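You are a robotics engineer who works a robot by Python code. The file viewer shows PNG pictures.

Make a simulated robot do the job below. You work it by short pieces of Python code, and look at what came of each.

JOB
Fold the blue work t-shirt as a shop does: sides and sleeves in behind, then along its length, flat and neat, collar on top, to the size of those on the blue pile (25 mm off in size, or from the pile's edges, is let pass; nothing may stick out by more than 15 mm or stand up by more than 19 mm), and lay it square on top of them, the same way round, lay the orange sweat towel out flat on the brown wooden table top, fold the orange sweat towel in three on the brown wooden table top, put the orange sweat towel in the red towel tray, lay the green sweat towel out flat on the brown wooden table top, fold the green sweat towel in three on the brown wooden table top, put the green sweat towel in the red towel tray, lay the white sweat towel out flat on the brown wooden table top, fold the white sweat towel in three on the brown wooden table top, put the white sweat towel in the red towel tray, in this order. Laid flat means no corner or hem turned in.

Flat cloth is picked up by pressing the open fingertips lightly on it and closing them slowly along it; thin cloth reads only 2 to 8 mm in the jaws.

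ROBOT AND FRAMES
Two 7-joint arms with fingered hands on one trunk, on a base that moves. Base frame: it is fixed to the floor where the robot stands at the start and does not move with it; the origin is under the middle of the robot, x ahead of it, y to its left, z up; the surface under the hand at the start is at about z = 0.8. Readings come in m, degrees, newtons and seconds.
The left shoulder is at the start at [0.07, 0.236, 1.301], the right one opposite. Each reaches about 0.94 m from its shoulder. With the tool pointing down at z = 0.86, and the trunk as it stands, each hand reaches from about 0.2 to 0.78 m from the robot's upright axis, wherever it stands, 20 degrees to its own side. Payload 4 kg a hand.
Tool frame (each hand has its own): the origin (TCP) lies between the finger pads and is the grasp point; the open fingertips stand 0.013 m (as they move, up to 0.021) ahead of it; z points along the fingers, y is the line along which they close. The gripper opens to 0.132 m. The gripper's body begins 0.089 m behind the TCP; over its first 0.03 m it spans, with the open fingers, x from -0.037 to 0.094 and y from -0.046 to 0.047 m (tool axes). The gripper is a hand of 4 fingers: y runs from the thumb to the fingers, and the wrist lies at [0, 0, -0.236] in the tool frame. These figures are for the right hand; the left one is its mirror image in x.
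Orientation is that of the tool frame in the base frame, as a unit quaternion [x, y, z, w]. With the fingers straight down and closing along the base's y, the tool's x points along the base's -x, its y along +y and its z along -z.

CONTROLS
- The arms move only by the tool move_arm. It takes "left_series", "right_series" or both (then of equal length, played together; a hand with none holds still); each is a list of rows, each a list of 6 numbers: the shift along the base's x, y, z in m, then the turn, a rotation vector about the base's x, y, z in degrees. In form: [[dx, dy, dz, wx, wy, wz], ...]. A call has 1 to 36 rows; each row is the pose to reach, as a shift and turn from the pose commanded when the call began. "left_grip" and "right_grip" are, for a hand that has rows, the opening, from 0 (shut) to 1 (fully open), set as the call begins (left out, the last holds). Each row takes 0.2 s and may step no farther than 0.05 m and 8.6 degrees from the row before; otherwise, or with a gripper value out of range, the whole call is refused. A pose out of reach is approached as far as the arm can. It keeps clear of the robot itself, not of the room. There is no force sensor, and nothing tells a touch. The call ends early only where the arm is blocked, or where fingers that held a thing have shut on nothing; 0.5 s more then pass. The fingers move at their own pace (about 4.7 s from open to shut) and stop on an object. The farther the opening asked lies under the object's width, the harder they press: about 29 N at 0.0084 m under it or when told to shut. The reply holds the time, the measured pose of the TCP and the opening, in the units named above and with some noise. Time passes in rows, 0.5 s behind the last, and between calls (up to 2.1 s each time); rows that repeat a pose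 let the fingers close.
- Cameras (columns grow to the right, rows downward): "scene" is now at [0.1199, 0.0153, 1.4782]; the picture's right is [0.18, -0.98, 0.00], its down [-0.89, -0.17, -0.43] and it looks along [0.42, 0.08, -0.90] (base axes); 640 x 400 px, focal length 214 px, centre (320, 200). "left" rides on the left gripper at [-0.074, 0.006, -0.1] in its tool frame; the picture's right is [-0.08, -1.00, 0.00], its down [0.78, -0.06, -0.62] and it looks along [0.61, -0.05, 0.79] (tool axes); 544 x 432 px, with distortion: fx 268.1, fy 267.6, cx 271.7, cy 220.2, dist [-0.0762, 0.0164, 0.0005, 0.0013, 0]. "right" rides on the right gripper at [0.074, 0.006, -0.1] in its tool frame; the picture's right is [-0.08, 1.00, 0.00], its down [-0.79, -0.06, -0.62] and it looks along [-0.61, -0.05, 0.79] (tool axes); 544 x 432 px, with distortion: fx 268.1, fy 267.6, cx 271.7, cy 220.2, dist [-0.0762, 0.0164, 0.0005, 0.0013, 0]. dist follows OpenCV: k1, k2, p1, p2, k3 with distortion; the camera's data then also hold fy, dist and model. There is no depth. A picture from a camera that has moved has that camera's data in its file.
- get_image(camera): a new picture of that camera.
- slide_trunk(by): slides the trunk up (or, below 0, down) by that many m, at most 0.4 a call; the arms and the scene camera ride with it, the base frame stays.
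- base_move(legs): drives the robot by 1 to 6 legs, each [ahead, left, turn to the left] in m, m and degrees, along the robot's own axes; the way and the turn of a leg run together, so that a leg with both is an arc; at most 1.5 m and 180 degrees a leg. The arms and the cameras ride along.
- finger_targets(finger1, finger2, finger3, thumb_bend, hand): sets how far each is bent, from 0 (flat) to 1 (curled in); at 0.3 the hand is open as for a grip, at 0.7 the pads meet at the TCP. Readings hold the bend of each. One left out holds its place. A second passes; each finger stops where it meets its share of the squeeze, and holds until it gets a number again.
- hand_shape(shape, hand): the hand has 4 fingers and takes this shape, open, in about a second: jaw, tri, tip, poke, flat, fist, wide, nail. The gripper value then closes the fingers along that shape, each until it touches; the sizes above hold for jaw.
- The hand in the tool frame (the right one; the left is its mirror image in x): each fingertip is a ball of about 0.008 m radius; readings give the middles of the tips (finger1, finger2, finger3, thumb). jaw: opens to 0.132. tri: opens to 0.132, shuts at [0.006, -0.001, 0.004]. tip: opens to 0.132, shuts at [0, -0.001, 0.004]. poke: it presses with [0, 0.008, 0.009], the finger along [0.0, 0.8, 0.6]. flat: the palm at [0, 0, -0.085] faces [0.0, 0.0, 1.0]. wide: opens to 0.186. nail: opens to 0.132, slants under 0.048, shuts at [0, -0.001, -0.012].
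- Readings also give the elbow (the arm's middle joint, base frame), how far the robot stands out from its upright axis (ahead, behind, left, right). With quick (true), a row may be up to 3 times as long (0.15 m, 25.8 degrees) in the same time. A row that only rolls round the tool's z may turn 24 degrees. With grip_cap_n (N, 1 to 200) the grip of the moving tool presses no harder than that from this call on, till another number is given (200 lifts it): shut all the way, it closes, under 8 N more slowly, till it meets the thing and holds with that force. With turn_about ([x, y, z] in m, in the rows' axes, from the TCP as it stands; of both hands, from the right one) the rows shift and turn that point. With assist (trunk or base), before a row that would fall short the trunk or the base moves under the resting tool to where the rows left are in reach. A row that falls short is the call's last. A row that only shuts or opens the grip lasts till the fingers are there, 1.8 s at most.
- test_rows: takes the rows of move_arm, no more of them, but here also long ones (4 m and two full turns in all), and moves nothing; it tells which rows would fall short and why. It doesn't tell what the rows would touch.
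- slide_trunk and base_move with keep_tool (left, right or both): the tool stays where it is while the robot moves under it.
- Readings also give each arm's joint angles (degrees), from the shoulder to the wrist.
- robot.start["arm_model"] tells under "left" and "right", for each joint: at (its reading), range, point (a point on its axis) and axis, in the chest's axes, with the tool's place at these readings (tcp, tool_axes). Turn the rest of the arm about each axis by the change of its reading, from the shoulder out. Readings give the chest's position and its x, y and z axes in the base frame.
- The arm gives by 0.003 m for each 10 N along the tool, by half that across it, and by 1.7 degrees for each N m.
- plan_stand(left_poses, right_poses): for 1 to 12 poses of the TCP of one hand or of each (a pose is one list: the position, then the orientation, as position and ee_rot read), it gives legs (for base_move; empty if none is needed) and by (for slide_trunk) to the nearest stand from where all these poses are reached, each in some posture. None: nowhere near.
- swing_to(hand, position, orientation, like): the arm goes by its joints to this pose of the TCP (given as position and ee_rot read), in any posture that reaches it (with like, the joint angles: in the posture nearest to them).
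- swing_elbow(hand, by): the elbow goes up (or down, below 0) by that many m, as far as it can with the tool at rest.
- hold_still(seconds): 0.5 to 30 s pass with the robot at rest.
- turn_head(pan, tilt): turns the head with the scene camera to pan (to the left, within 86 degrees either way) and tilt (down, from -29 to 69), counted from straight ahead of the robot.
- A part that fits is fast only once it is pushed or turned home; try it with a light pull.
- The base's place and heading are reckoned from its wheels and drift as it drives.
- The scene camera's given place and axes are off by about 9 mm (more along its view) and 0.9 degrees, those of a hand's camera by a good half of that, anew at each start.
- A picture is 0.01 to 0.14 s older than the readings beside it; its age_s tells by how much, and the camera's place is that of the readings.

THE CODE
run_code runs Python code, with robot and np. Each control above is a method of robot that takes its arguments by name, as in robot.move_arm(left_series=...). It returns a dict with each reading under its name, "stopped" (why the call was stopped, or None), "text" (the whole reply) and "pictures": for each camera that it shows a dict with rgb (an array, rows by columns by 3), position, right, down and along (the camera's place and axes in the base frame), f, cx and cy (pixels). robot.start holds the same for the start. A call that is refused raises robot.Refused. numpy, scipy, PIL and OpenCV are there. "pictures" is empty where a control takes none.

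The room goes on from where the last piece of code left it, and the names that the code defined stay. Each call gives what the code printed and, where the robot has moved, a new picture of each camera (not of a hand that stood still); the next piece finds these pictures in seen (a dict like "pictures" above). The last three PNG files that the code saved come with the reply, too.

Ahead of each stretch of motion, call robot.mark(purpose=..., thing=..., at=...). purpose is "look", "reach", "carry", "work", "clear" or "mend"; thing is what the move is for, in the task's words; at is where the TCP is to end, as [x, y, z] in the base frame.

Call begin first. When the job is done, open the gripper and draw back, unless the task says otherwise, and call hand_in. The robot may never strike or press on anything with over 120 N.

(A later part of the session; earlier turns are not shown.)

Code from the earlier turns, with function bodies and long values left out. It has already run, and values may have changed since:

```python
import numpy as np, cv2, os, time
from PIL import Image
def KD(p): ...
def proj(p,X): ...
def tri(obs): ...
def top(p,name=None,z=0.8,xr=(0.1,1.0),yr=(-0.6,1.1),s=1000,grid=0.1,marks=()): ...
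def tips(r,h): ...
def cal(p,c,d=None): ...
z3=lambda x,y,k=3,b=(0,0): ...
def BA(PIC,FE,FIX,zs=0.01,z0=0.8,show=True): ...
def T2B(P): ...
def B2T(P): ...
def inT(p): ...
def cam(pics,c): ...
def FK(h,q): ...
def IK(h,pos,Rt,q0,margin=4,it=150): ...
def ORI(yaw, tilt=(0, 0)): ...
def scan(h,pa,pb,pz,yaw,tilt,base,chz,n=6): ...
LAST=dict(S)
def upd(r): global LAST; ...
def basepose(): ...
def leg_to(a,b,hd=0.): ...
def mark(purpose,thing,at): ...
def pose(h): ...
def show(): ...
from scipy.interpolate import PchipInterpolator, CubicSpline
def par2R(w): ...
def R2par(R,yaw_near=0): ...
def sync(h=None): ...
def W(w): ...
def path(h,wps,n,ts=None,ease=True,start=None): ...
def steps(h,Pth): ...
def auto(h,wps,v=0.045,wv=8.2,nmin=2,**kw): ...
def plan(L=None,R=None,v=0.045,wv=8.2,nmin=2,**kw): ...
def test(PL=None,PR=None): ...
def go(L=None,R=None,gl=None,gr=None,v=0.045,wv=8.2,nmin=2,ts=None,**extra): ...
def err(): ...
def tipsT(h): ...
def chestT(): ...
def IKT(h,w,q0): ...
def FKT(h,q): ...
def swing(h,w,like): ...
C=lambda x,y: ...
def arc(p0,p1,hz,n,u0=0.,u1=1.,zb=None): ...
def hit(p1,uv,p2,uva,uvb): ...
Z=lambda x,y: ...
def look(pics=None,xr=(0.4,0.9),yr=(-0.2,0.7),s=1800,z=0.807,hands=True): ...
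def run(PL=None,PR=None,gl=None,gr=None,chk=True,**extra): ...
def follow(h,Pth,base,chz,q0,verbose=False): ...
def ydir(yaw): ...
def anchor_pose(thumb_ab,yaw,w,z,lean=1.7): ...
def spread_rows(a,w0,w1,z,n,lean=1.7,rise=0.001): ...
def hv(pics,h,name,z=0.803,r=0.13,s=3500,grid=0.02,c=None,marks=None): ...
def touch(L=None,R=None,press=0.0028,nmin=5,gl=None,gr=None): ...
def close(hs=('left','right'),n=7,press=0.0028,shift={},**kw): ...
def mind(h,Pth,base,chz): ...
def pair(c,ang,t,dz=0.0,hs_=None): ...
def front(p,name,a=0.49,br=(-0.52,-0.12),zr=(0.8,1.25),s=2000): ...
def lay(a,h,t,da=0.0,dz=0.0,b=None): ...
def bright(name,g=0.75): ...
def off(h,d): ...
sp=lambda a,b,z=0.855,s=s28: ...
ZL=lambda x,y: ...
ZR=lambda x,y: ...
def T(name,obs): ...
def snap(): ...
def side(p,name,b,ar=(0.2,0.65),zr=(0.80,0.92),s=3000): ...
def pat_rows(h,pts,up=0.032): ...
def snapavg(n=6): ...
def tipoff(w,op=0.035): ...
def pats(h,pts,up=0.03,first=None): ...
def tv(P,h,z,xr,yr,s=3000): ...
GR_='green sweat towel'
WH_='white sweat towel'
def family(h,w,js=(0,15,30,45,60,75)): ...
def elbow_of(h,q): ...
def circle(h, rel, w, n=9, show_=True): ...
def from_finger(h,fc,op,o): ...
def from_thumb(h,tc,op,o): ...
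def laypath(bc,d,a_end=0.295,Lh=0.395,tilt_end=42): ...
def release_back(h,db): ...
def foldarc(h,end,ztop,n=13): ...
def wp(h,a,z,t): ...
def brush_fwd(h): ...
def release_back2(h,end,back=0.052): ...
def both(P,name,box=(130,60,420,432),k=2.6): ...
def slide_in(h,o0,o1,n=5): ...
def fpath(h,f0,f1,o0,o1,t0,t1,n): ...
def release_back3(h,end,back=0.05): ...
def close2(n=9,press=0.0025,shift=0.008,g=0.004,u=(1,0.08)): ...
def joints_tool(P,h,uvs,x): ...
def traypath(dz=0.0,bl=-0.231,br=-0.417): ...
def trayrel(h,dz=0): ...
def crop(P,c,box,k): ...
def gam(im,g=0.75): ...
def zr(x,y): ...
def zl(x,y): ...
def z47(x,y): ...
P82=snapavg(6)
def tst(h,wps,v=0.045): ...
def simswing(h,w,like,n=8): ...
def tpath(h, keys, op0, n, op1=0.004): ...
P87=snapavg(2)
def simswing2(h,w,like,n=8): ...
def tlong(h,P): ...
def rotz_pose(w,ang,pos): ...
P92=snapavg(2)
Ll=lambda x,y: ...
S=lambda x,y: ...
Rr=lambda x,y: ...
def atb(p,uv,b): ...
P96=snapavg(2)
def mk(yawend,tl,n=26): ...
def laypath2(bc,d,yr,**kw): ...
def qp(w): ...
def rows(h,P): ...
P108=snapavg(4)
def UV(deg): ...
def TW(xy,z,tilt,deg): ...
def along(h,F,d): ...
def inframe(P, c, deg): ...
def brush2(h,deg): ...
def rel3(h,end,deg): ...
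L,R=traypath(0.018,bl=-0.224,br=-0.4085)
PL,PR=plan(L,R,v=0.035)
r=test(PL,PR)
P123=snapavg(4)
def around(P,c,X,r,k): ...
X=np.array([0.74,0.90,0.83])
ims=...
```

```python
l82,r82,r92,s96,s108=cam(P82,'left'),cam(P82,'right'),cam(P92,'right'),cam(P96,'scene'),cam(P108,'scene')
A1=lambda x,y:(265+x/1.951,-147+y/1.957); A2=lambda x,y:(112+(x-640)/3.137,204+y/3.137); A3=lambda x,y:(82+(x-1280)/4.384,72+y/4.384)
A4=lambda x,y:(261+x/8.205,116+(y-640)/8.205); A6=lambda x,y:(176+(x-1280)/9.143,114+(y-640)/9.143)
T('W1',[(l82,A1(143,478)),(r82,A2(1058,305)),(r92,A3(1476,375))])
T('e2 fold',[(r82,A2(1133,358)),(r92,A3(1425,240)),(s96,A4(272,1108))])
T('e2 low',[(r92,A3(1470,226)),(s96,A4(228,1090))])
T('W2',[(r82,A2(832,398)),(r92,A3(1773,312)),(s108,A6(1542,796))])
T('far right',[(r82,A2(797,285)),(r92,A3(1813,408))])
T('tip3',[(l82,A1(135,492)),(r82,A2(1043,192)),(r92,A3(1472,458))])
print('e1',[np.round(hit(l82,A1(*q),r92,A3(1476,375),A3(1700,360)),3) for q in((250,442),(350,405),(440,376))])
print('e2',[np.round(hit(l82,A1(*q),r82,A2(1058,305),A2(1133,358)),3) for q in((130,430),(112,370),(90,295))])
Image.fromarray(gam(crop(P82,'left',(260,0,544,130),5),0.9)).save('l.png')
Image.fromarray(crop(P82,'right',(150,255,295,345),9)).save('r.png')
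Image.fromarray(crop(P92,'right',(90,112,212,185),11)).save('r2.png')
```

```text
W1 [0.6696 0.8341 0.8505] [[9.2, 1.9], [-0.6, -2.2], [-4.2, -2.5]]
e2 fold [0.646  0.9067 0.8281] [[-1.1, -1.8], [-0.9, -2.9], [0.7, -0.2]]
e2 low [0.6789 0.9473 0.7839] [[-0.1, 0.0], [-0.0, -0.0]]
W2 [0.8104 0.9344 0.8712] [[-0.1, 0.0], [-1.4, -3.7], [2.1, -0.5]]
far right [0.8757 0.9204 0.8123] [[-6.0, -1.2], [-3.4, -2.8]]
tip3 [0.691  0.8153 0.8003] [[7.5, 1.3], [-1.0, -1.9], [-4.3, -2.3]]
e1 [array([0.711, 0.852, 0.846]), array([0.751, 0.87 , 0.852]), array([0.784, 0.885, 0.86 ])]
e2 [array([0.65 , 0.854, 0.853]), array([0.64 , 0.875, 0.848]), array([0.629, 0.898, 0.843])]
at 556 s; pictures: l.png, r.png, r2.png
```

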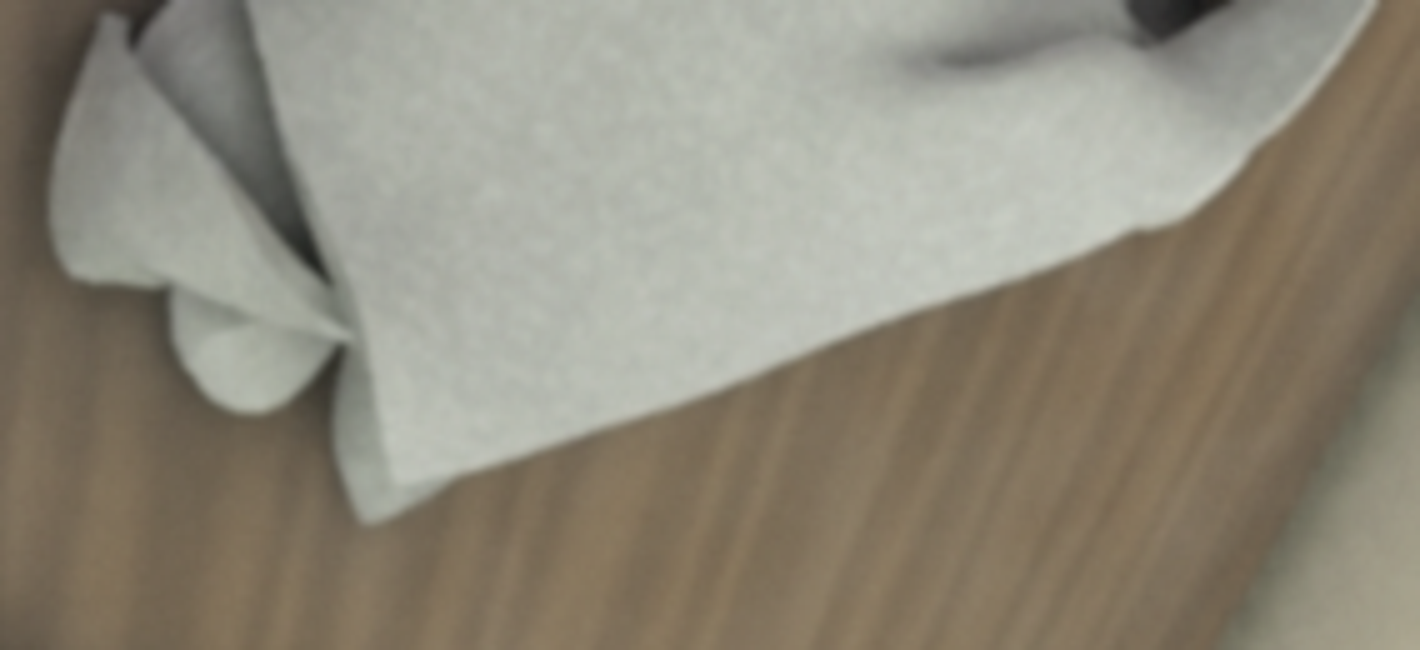

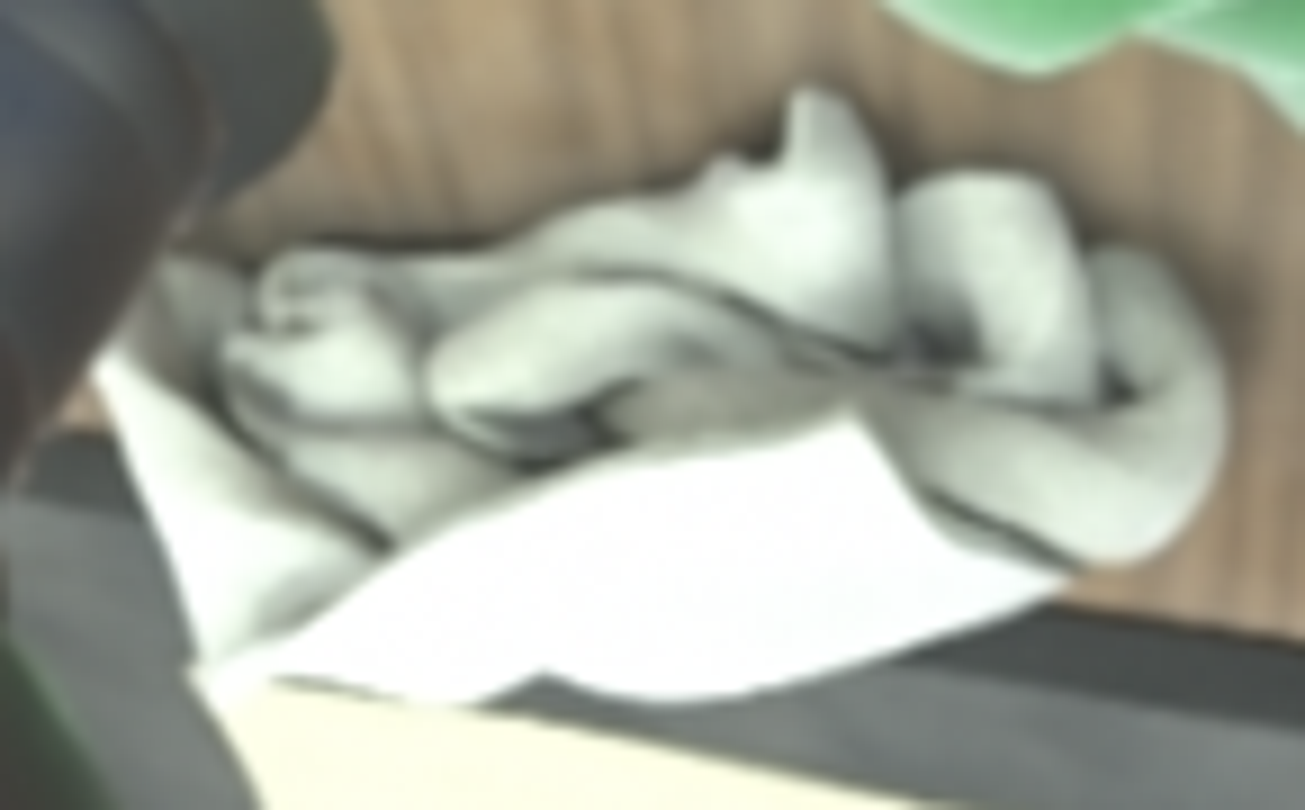

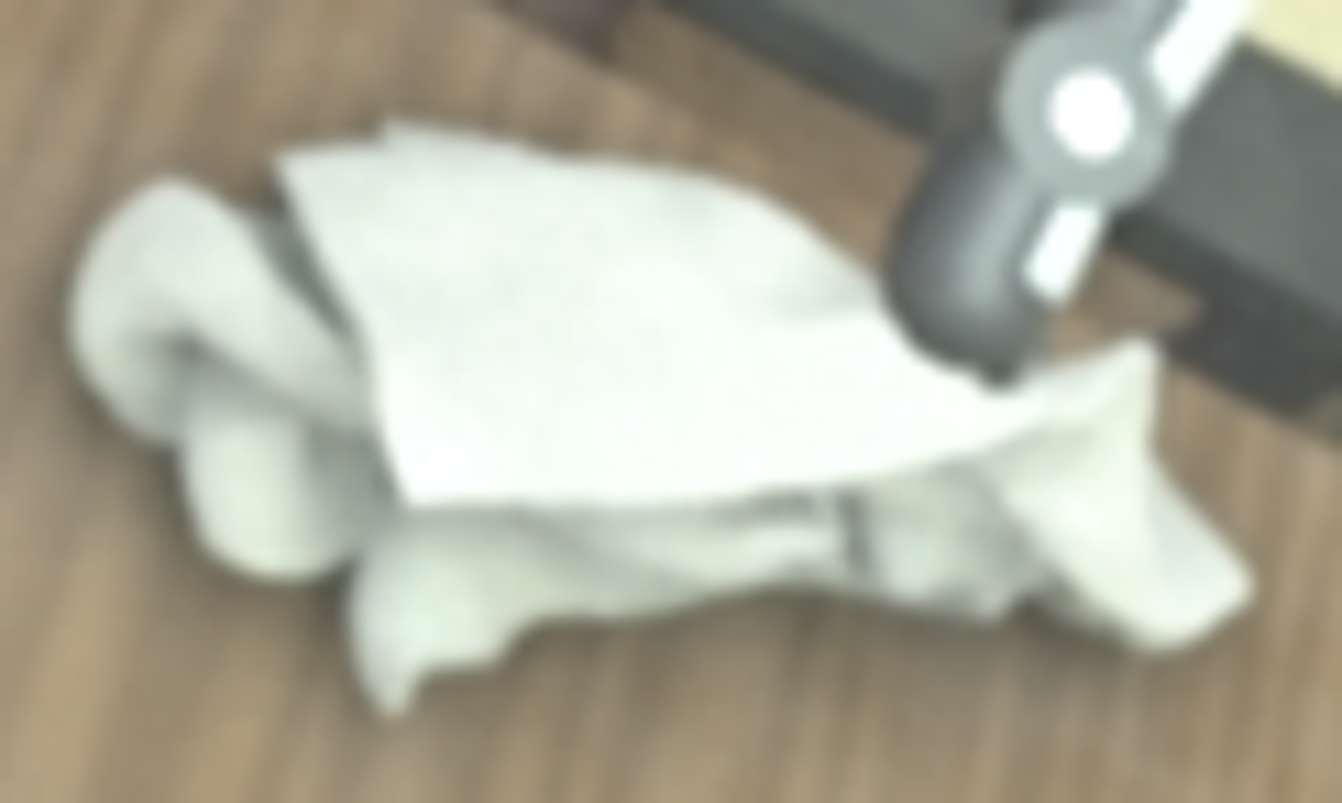

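```python
mark('reach',WH_,[0.675,0.86,0.85])
upd(robot.base_move(legs=[leg_to(0.085,0.655,0)])); sync(); show()
wL=[[0.66,0.78,0.975,105,20,0],[0.665,0.875,0.965,115,22,4]]
wR=[[0.60,0.47,0.99,90,22,0],[0.56,0.47,1.02,90,28,0]]
print(tst('left',wL))
P124=snapavg(4)
Image.fromarray(gam(around(P124,'scene',X,0.15,900))).save('s.png')
```

```text
left [0.6394 0.6476 0.9645] y [-0.96  0.01 -0.27] z [ 0.27  0.   -0.96] w 0.0367 jaw [83.9, 7.1, -115.2, 85.2, -60.2, -19.6, -12.8] elb [0.5 0.9 1.4]
right [0.6403 0.463  0.9665] y [-0.96  0.   -0.28] z [ 0.28 -0.   -0.96] w 0.0339 jaw [44.5, 34.6, -55.8, 94.6, -82.7, -47.6, -48.3] elb [0.38 0.23 1.25]
base [ 0.0867  0.6465 -0.0428] chest 1.4478 t 561.0
(7, 'every row is in reach\nleft fingertips at the last pose, as now bent (base frame): [[0.423, 1.006, 0.948], [0.436, 0.987, 0.95], [0.45, 0.969, 0.952], [0.475, 1.019, 0.972]]')
scene [0.2  0.65 1.63] (248, 120, 328, 200) 11.25
at 561 s; pictures: scene, right, left, s.png
```

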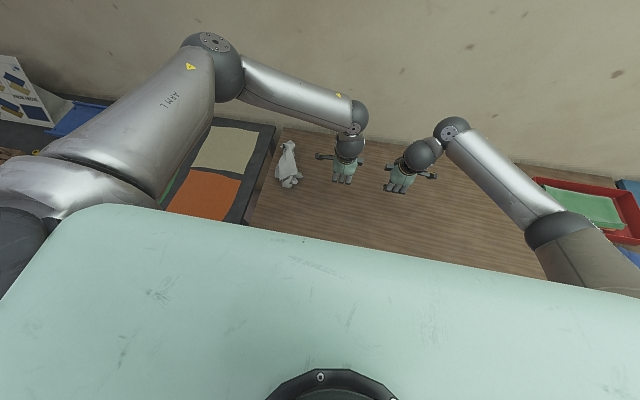

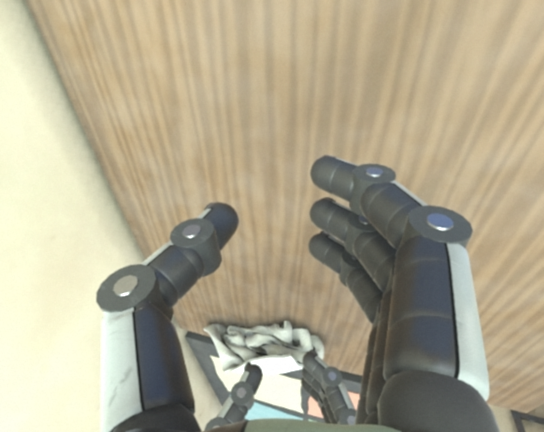

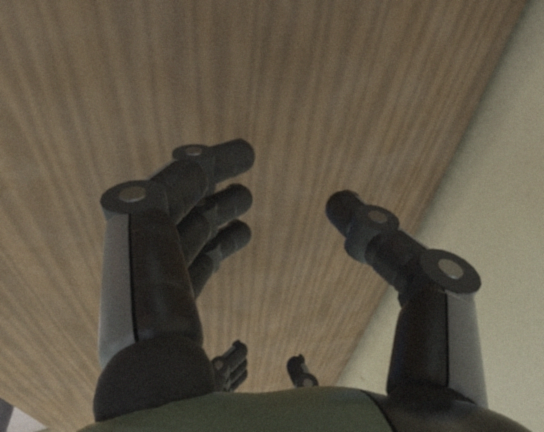

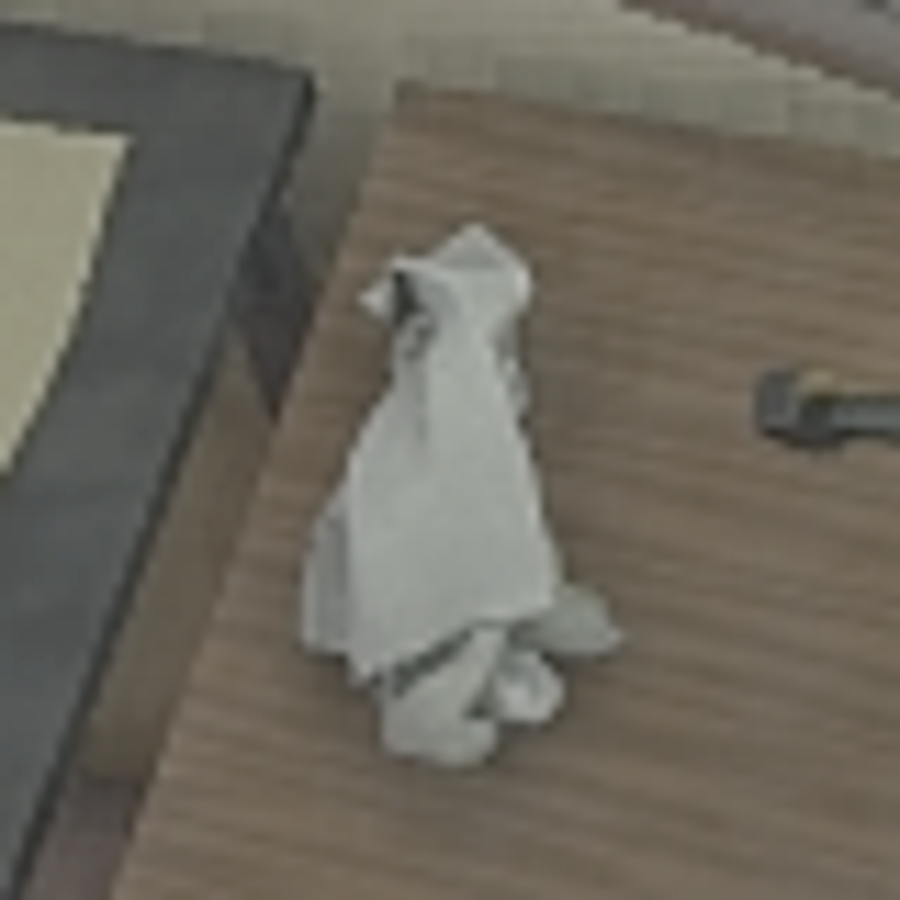

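```python
def tv2(mag,ph): return [mag*np.cos(np.radians(ph)),mag*np.sin(np.radians(ph))]
for yaw,mag,ph in((159,35,60),(150,38,50),(140,38,40),(159,45,60)):
    o=[yaw]+tv2(mag,ph)
    pre=from_finger('left',(0.655,0.795,0.875),0.04,o); fin=from_finger('left',(0.675,0.858,0.838),0.01,o)
    print(np.round(o),np.round(pre[:3],3),tst('left',[pre,fin,W([0.66,0.80,1.0,yaw-10,30,10]),W([0.62,0.72,1.30,yaw-20,35,0])]))
```

```text
[159.  18.  30.] [0.661 0.814 0.895] (35, 'every row is in reach\nleft fingertips at the last pose, as now bent (base frame): [[0.42, 0.831, 1.275], [0.437, 0.819, 1.285], [0.455, 0.808, 1.296], [0.455, 0.865, 1.307]]')
[150.  24.  29.] [0.663 0.812 0.896] (34, 'every row is in reach\nleft fingertips at the last pose, as now bent (base frame): [[0.419, 0.836, 1.275], [0.435, 0.821, 1.284], [0.45, 0.807, 1.292], [0.459, 0.863, 1.309]]')
[140.  29.  24.] [0.666 0.811 0.896] (32, 'every row is in reach\nleft fingertips at the last pose, as now bent (base frame): [[0.418, 0.842, 1.276], [0.432, 0.824, 1.282], [0.445, 0.807, 1.289], [0.462, 0.859, 1.311]]')
[159.  23.  39.] [0.659 0.811 0.898] (33, 'every row is in reach\nleft fingertips at the last pose, as now bent (base frame): [[0.42, 0.831, 1.275], [0.437, 0.819, 1.285], [0.455, 0.808, 1.296], [0.455, 0.865, 1.307]]')
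at 561 s; pictures: scene
```

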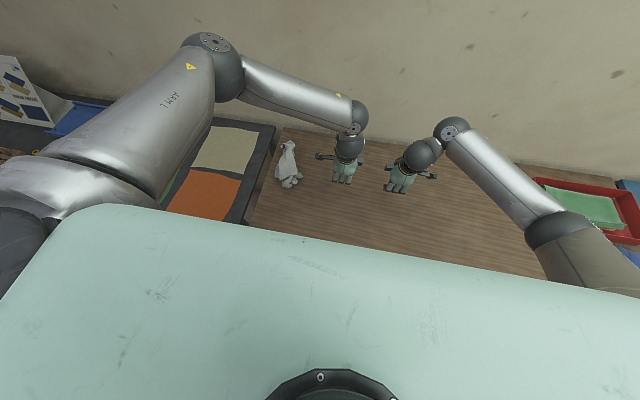

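```python
oW=[159]+tv2(40,62)
pre=from_finger('left',(0.652,0.785,0.868),0.036,oW)
go([pre],None,gl=0.036); show(); print(np.round(tipsT('left'),3))
P125=snapavg(5)
Image.fromarray(gam(crop(P125,'left',(0,0,544,432),2),0.75)).save('l.png')
Image.fromarray(around(P125,'right',np.array([0.68,0.85,0.84]),0.10,900)).save('r.png')
```

```text
left [0.657  0.8025 0.8882] y [-0.25 -0.72 -0.64] z [ 0.3   0.57 -0.76] w 0.0367 jaw [66.9, -3.7, -117.4, 52.2, -81.5, -36.6, 48.7] elb [0.47 0.83 1.3 ]
right [0.6405 0.4642 0.9666] y [-0.96  0.   -0.28] z [ 0.28 -0.   -0.96] w 0.0339 jaw [44.5, 34.6, -55.8, 94.6, -82.7, -47.6, -48.3] elb [0.38 0.23 1.25]
base [ 0.0867  0.6467 -0.0428] chest 1.4479 t 563.7
[[0.631 0.796 0.866]
 [0.652 0.786 0.868]
 [0.673 0.778 0.869]
 [0.666 0.825 0.904]]
right [0.6  0.38 1.06] (220, 282, 348, 410) 7.03
at 564 s; pictures: scene, left, l.png, r.png
```

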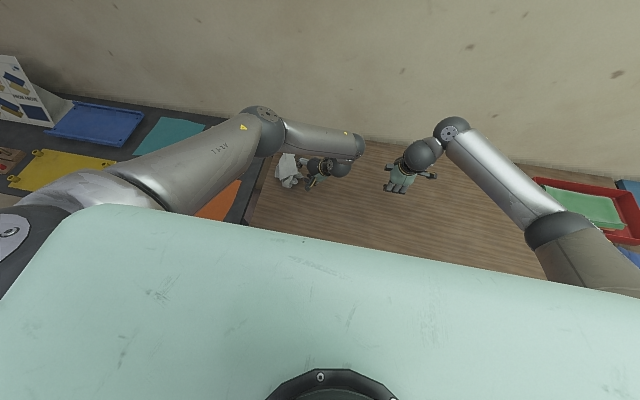

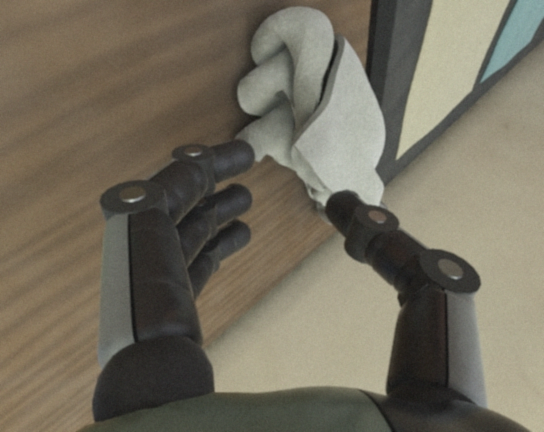

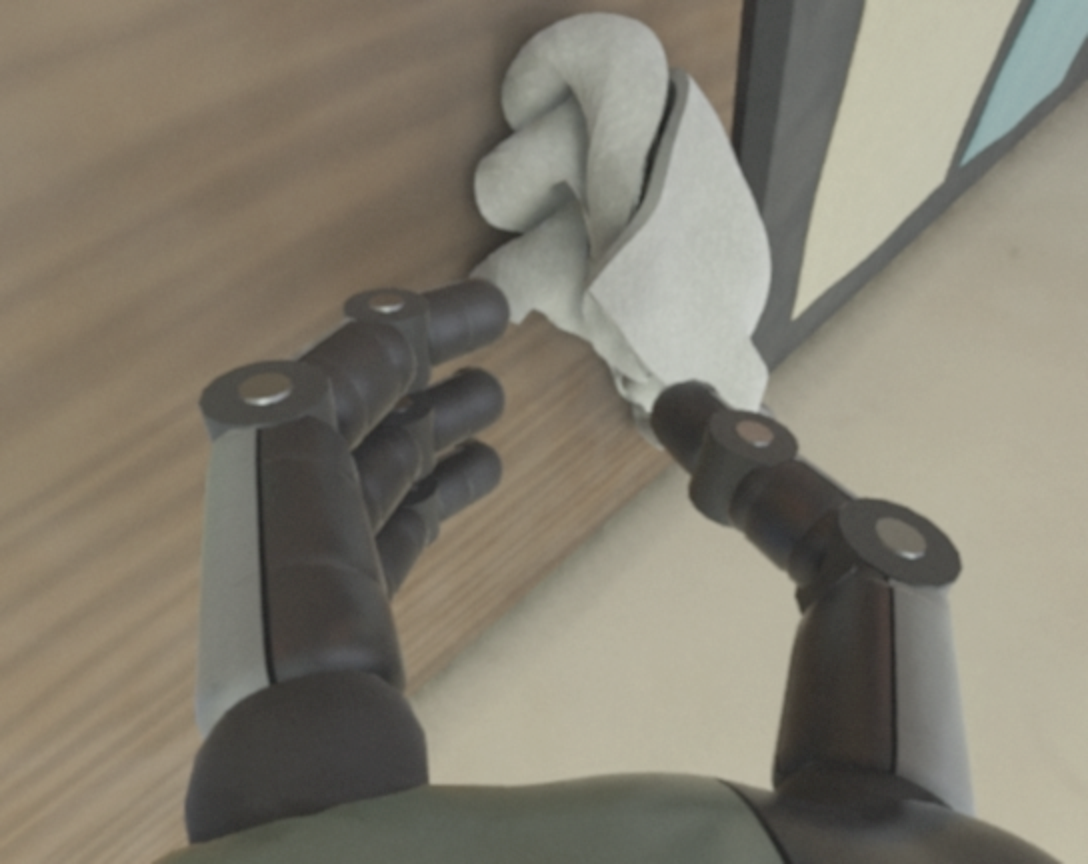

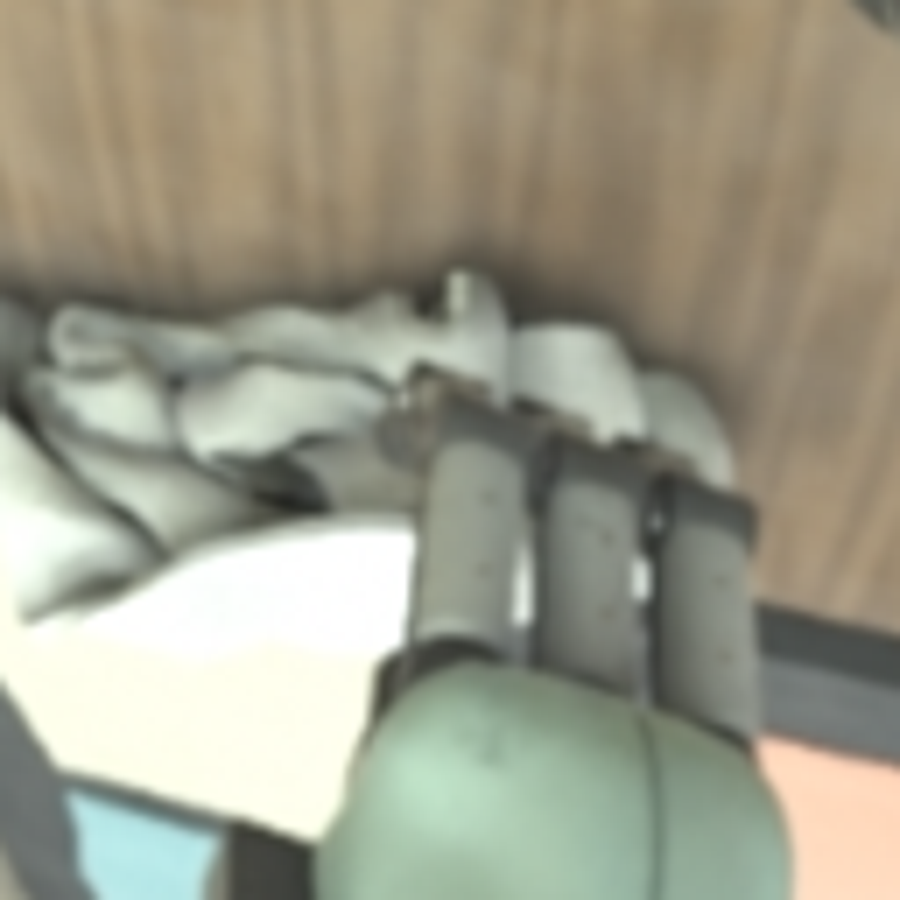

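```python
l125=cam(P125,'left'); s124=cam(P124,'scene'); r125=cam(P125,'right')
Image.fromarray(gam(crop(P125,'left',(225,0,395,215),6),0.7)).save('l.png')
A7=lambda x,y:(248+x/11.25,120+y/11.25)
T('W1 l+s',[(l125,(293.5,146)),(s124,A7(555,605))])
T('W1 l+l82',[(l125,(293.5,146)),(l82,(260+395/5,485/5))])
T('W1 l+r82',[(l125,(293.5,146)),(r82,(150+850/9,255+412/9))])
T('e2 fold',[(l125,(339,36)),(s124,A7(365,685))])
T('tip3',[(l125,(235,138)),(s124,A7(625,638))])
T('lobe2',[(l125,(238,92)),(s124,A7(560,700))])
```

```text
W1 l+s [0.666  0.8381 0.85  ] [[-0.2, 1.1], [-0.1, 0.1]]
W1 l+l82 [0.6607 0.8359 0.8534] [[-0.1, -1.4], [0.8, 0.6]]
W1 l+r82 [0.6715 0.8428 0.8461] [[1.9, 1.2], [0.6, -0.8]]
e2 fold [0.6318 0.9067 0.8258] [[0.0, 0.1], [-0.0, 0.0]]
tip3 [0.6831 0.8224 0.797 ] [[-1.2, 8.0], [-1.0, 0.9]]
lobe2 [0.6487 0.8371 0.8013] [[2.1, 5.9], [-0.3, 0.8]]
at 564 s; pictures: l.png
```

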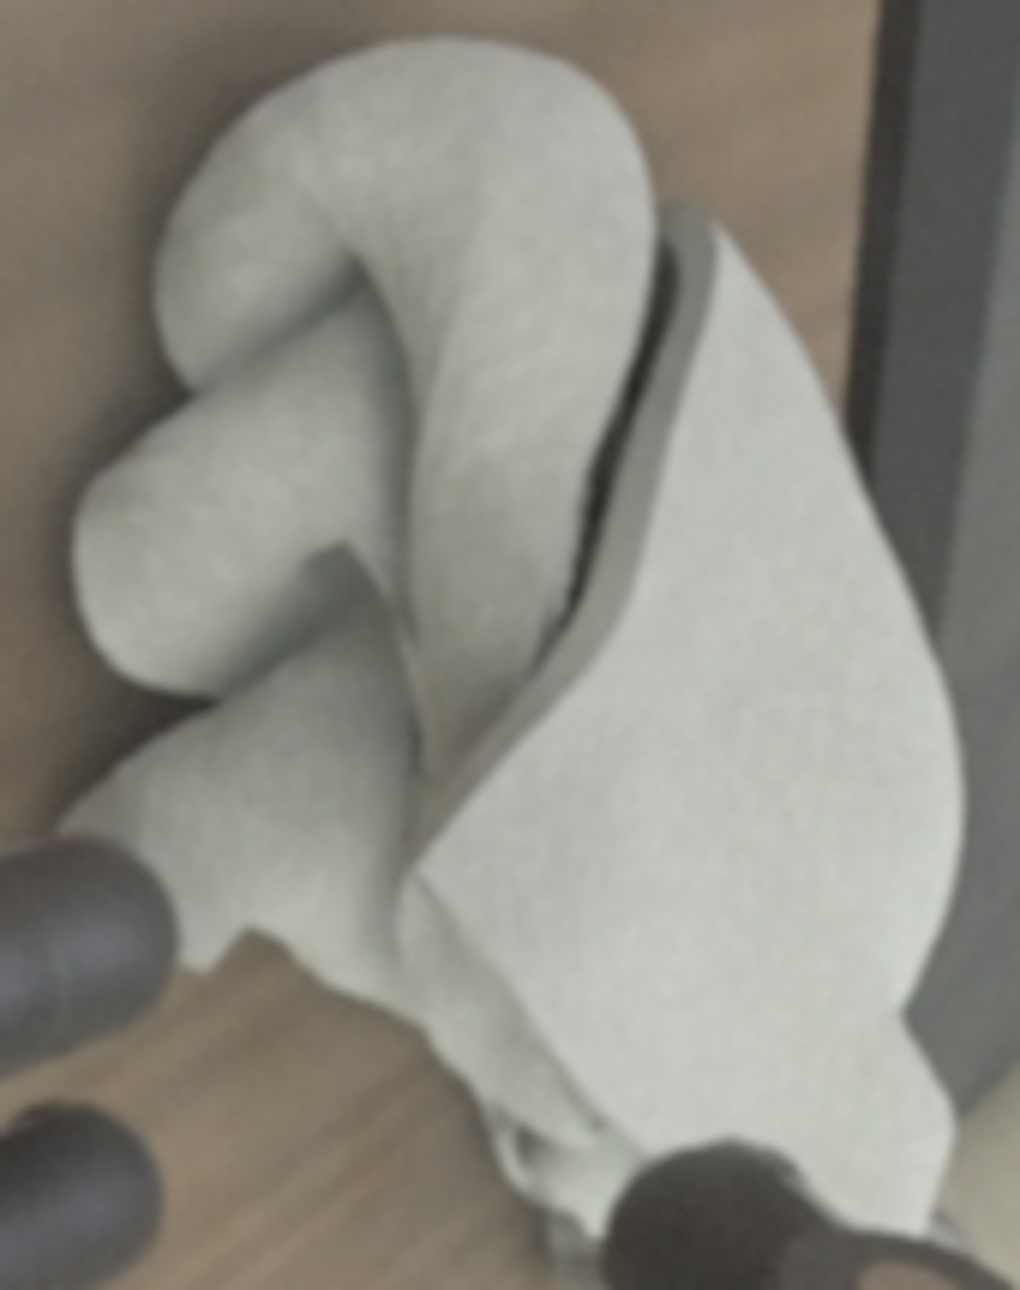

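```python
for yaw,mag,ph in((178,38,86),(178,38,76),(172,38,72),(170,34,76)):
    o=[yaw]+tv2(mag,ph)
    w=[from_finger('left',f,0.036,o) for f in((0.663,0.812,0.840),(0.668,0.838,0.835))]+[from_finger('left',(0.672,0.853,0.852),0.004,o)]
    print(np.round(o),tst('left',w,v=0.015)[1][:160])
```

```text
[178.   3.  38.] every row is in reach
left fingertips at the last pose, as now bent (base frame): [[0.445, 0.965, 0.841], [0.468, 0.97, 0.842], [0.49, 0.974, 0.842], [0.459, 1.
[178.   9.  37.] every row is in reach
left fingertips at the last pose, as now bent (base frame): [[0.446, 0.966, 0.839], [0.468, 0.97, 0.842], [0.491, 0.973, 0.845], [0.458, 1
[172.  12.  36.] every row is in reach
left fingertips at the last pose, as now bent (base frame): [[0.444, 0.968, 0.839], [0.467, 0.969, 0.842], [0.49, 0.97, 0.844], [0.461, 1.
[170.   8.  33.] every row is in reach
left fingertips at the last pose, as now bent (base frame): [[0.443, 0.968, 0.841], [0.466, 0.969, 0.842], [0.489, 0.97, 0.843], [0.463, 1
at 564 s; pictures: scene
```

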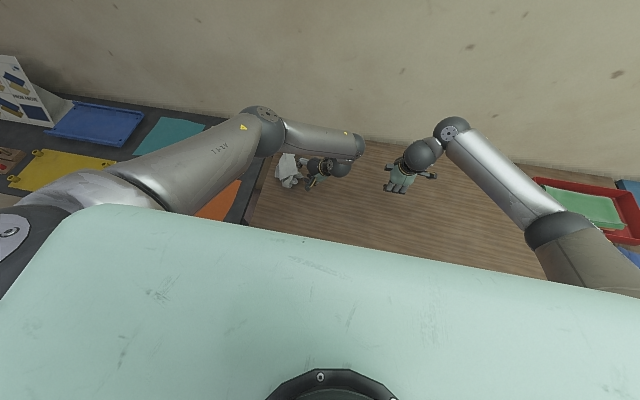

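```python
oW=[178]+tv2(38,86)
w=[from_finger('left',f,0.036,oW) for f in((0.663,0.808,0.841),(0.669,0.836,0.836))]
go(w,None,v=0.014); err(); print(np.round(tipsT('left'),3))
P126=snapavg(4)
Image.fromarray(gam(crop(P126,'left',(170,40,440,320),5),0.75)).save('l.png')
Image.fromarray(gam(around(P126,'scene',np.array([0.68,0.85,0.84]),0.10,800))).save('s.png')
```

```text
left meas-cmd mm [-0.1  0.8 -0.9] deg [ 0.1 -0.  -0.2] w 0.0367 bend [0.59, 0.59, 0.59, 0.59]
right meas-cmd mm [0.1 1.4 0.2] deg [-0. -0. -0.] w 0.0339 bend [0.59, 0.59, 0.59, 0.6]
[[0.646 0.838 0.835]
 [0.669 0.836 0.835]
 [0.692 0.837 0.835]
 [0.67  0.879 0.87 ]]
scene [0.2  0.66 1.63] (267, 143, 323, 199) 14.29
at 567 s; pictures: scene, left, l.png, s.png
```

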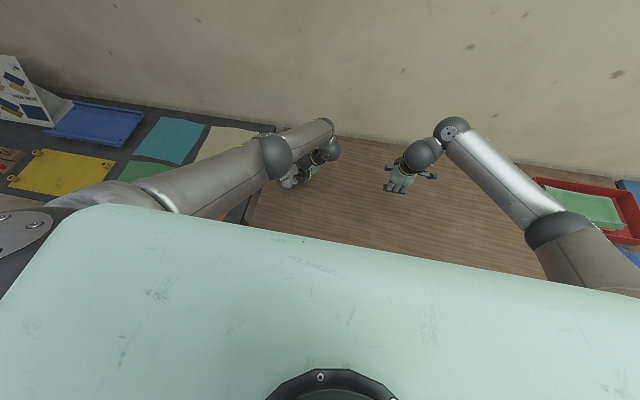

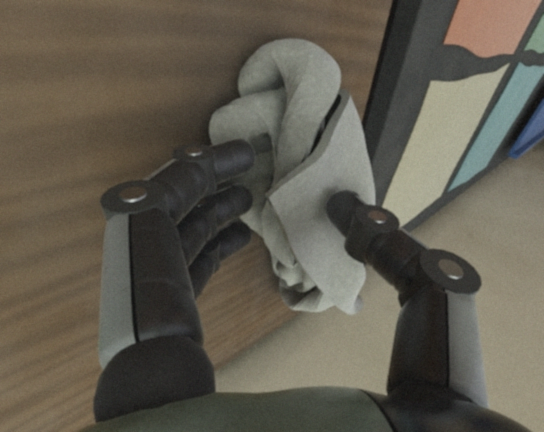

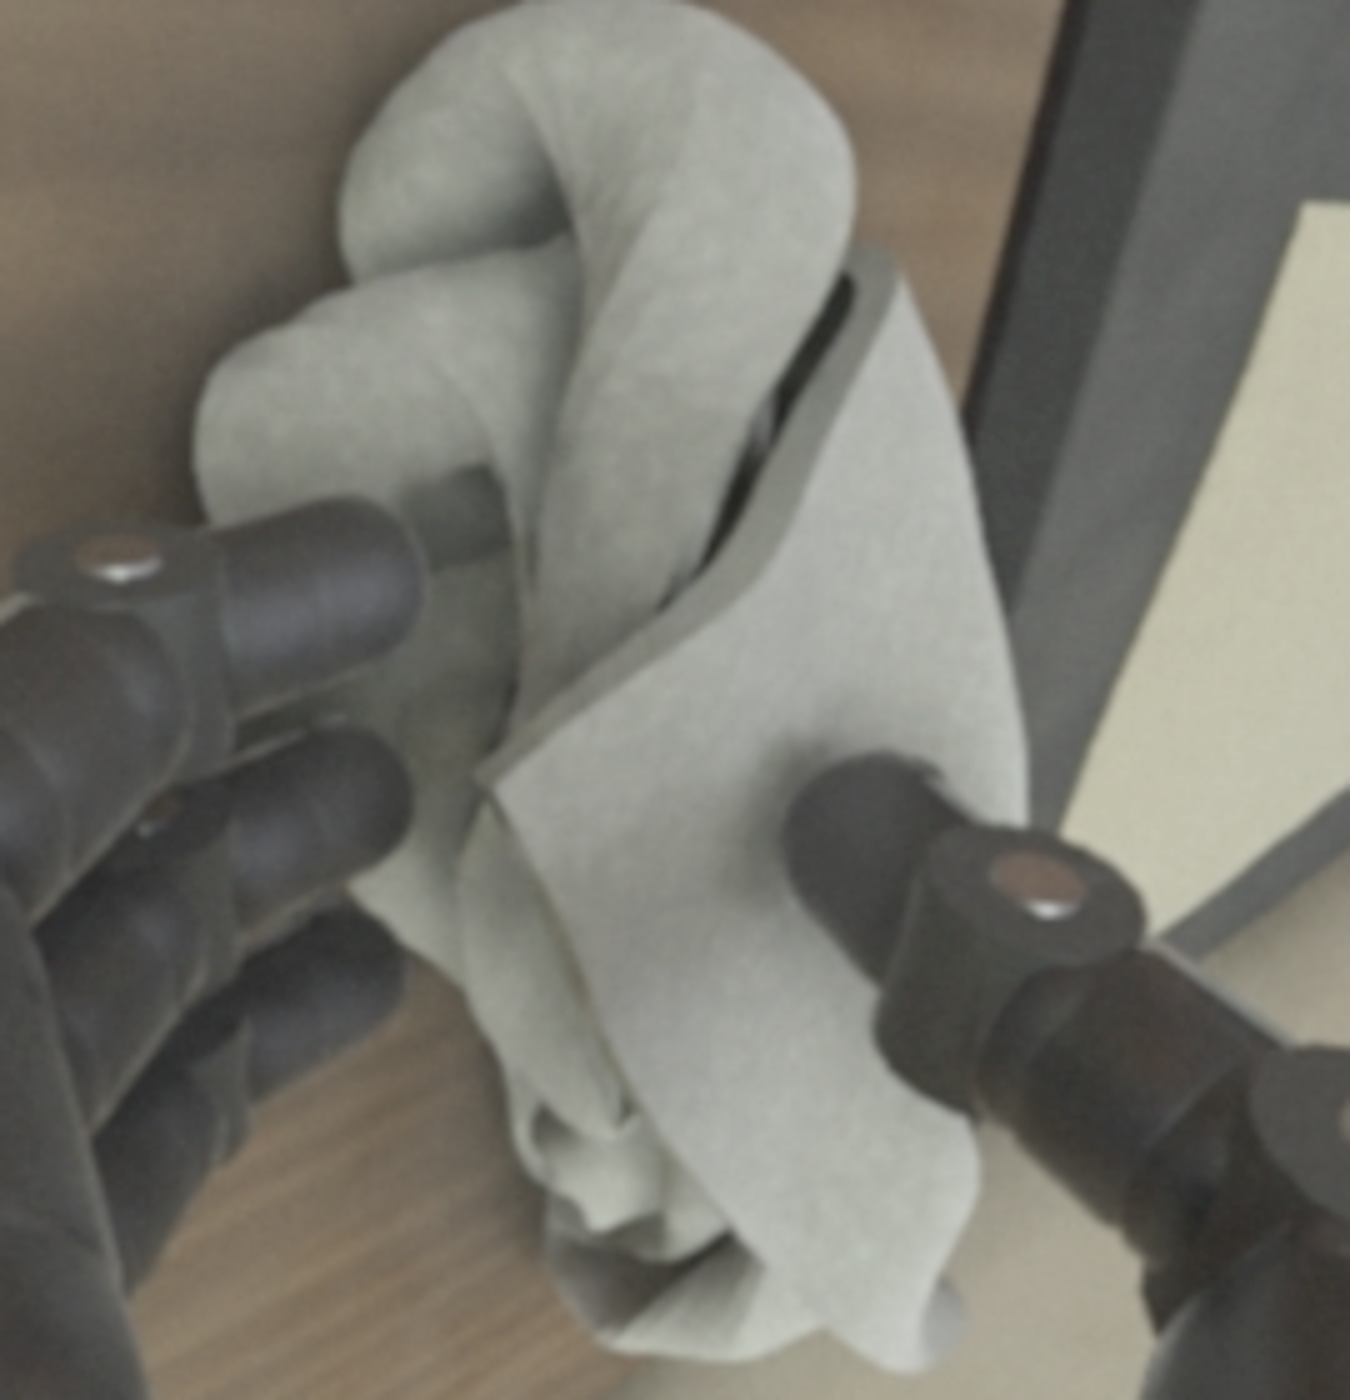

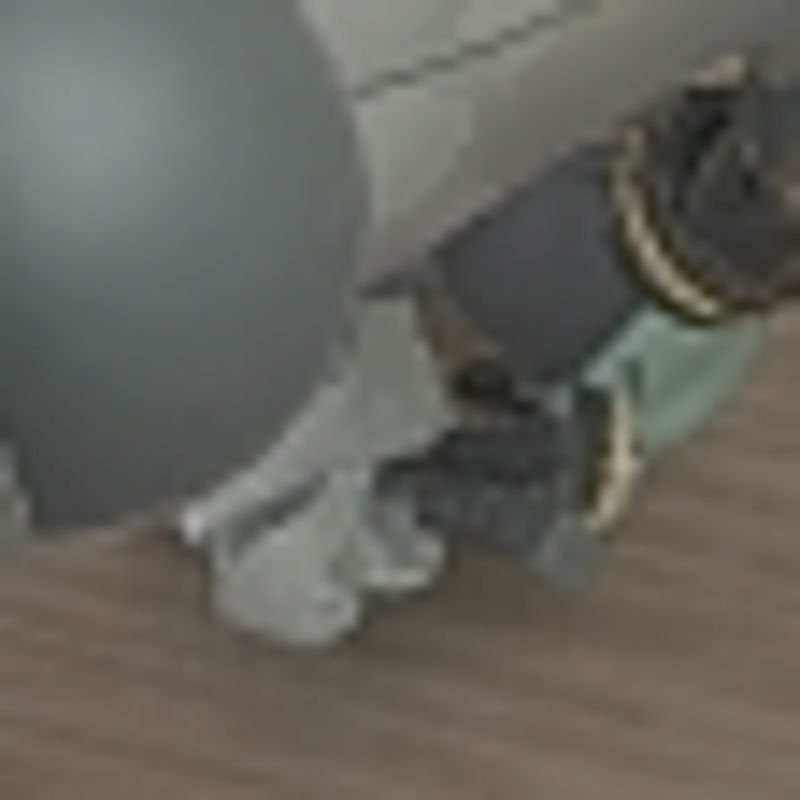

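```python
l126=cam(P126,'left'); p,R=pose('left')
B1=lambda x,y:(225+x/6,y/6); B2=lambda x,y:(170+x/5,40+y/5)
for nm,a,b in(('W1',B1(420,870),B2(493,788)),('hem bend',B1(615,635),B2(762,580)),('e2 fold',B1(712,225),B2(897,268)),('notch',B1(345,545),B2(490,465))):
    Xp,res=tri([(l125,a),(l126,b)]); print(nm,np.round(Xp,4),'tool',np.round(R.inv().apply(Xp-p),4),np.round(res,1).tolist())
print(np.round(hit(l126,B2(525,640),l125,B1(412,560),B1(422,780)),4),np.round(hit(l126,B2(690,580),l125,B1(590,480),B1(540,660)),4))
```

```text
W1 [0.6334 0.8173 0.8809] tool [-0.0335  0.0139 -0.0447] [[2.7, 0.3], [-4.3, -1.3]]
hem bend [0.6287 0.8415 0.8774] tool [-0.0394 -0.0029 -0.0273] [[2.0, 0.9], [-2.6, -1.9]]
e2 fold [0.6218 0.887  0.8483] tool [-0.049  -0.0206  0.0233] [[2.9, 1.3], [-3.2, -2.2]]
notch [0.6351 0.846  0.8412] tool [-0.034   0.0158  0.0043] [[4.1, 0.1], [-5.3, -1.3]]
[0.5569 0.7416 0.9736] [0.5469 0.7148 0.9875]
at 567 s; pictures: none, as the robot has not moved
```

```python
def fkeys(h,keys,op0,n,op1):
    ks=np.array([k[0] for k in keys],float); V=np.array([list(k[1])+list(k[2]) for k in keys],float)
    f=PchipInterpolator(ks,V,axis=0); P=[]
    for k in range(1,n+1):
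        v=f(min(k,ks[-1])); P.append(from_finger(h,v[:3],max(op1,op0-0.0056*k),v[3:]))
    return np.array(P)
PL=fkeys('left',[(0,(0.669,0.836,0.836),oW),(2,(0.671,0.850,0.8375),oW),(4,(0.672,0.854,0.844),oW),(6,(0.672,0.855,0.851),oW)],0.036,6,0.013)
run(PL,None,gl=0.013); err()
P127=snapavg(3); a=gam(crop(P127,'left',(170,80,400,300),4),0.75)
Image.fromarray(a).save('l.png')
```

```text
left meas-cmd mm [-0.   1.6 -0.6] deg [ 0.1 -0.  -0.2] w 0.008 bend [0.7, 0.67, 0.71, 0.69]
right meas-cmd mm [0.2 1.6 0.2] deg [-0. -0. -0.] w 0.0339 bend [0.59, 0.59, 0.59, 0.6]
at 569 s; pictures: scene, left, l.png
```

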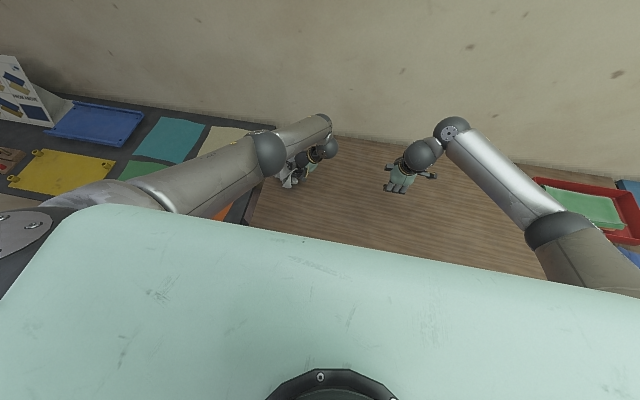

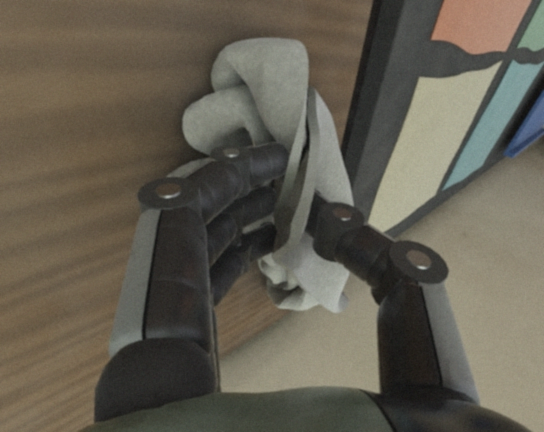

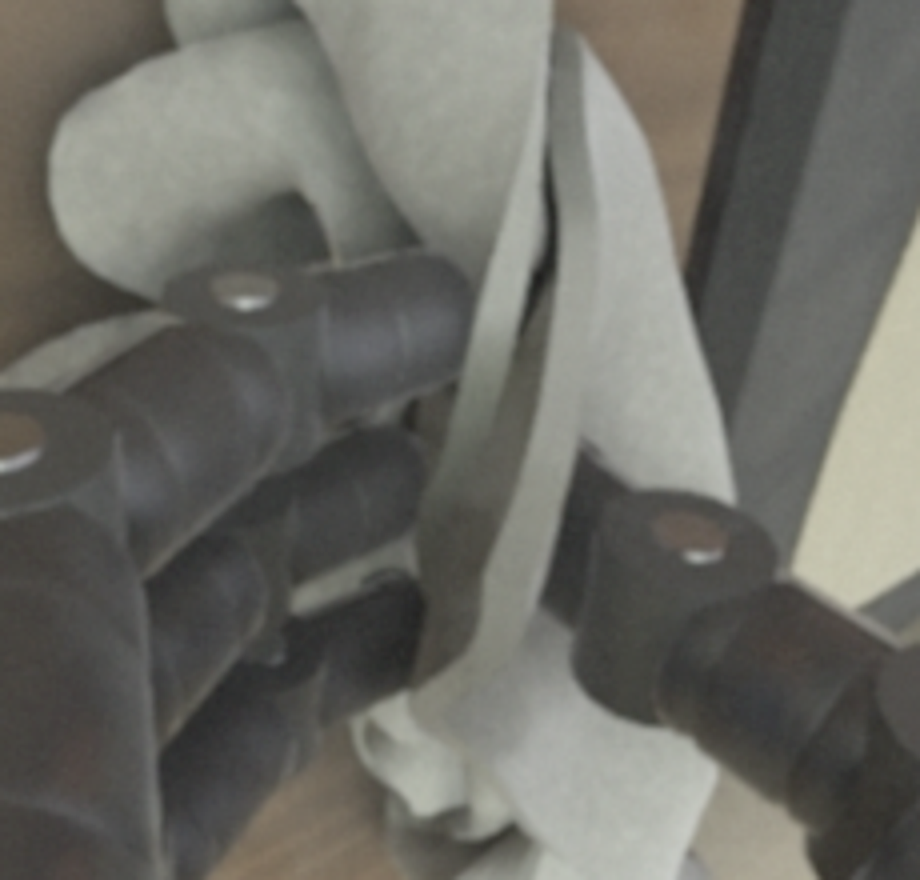

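```python
P127=snapavg(10)
a=crop(P127,'left',(240,130,340,275),10).astype(float); a=np.clip((a-25)/(150-25),0,1)**0.8*255
Image.fromarray(a.astype(np.uint8)).save('l.png')
print(np.round(tipsT('left'),4),np.round((proj(cam(P127,'left'),tipsT('left'))-[240,130])*10),LAST['left_bend'])
Image.fromarray(around(P127,'right',np.array([0.68,0.85,0.84]),0.10,900)).save('r.png')
```

```text
[[0.6495 0.8604 0.8537]
 [0.6714 0.8586 0.8515]
 [0.6945 0.8604 0.8553]
 [0.6724 0.8727 0.8678]] [[ 349.  281.]
 [ 265.  669.]
 [ 316. 1035.]
 [ 695.  757.]] [0.7, 0.67, 0.71, 0.69]
right [0.6  0.38 1.06] (220, 282, 348, 410) 7.03
at 569 s; pictures: l.png, r.png
```

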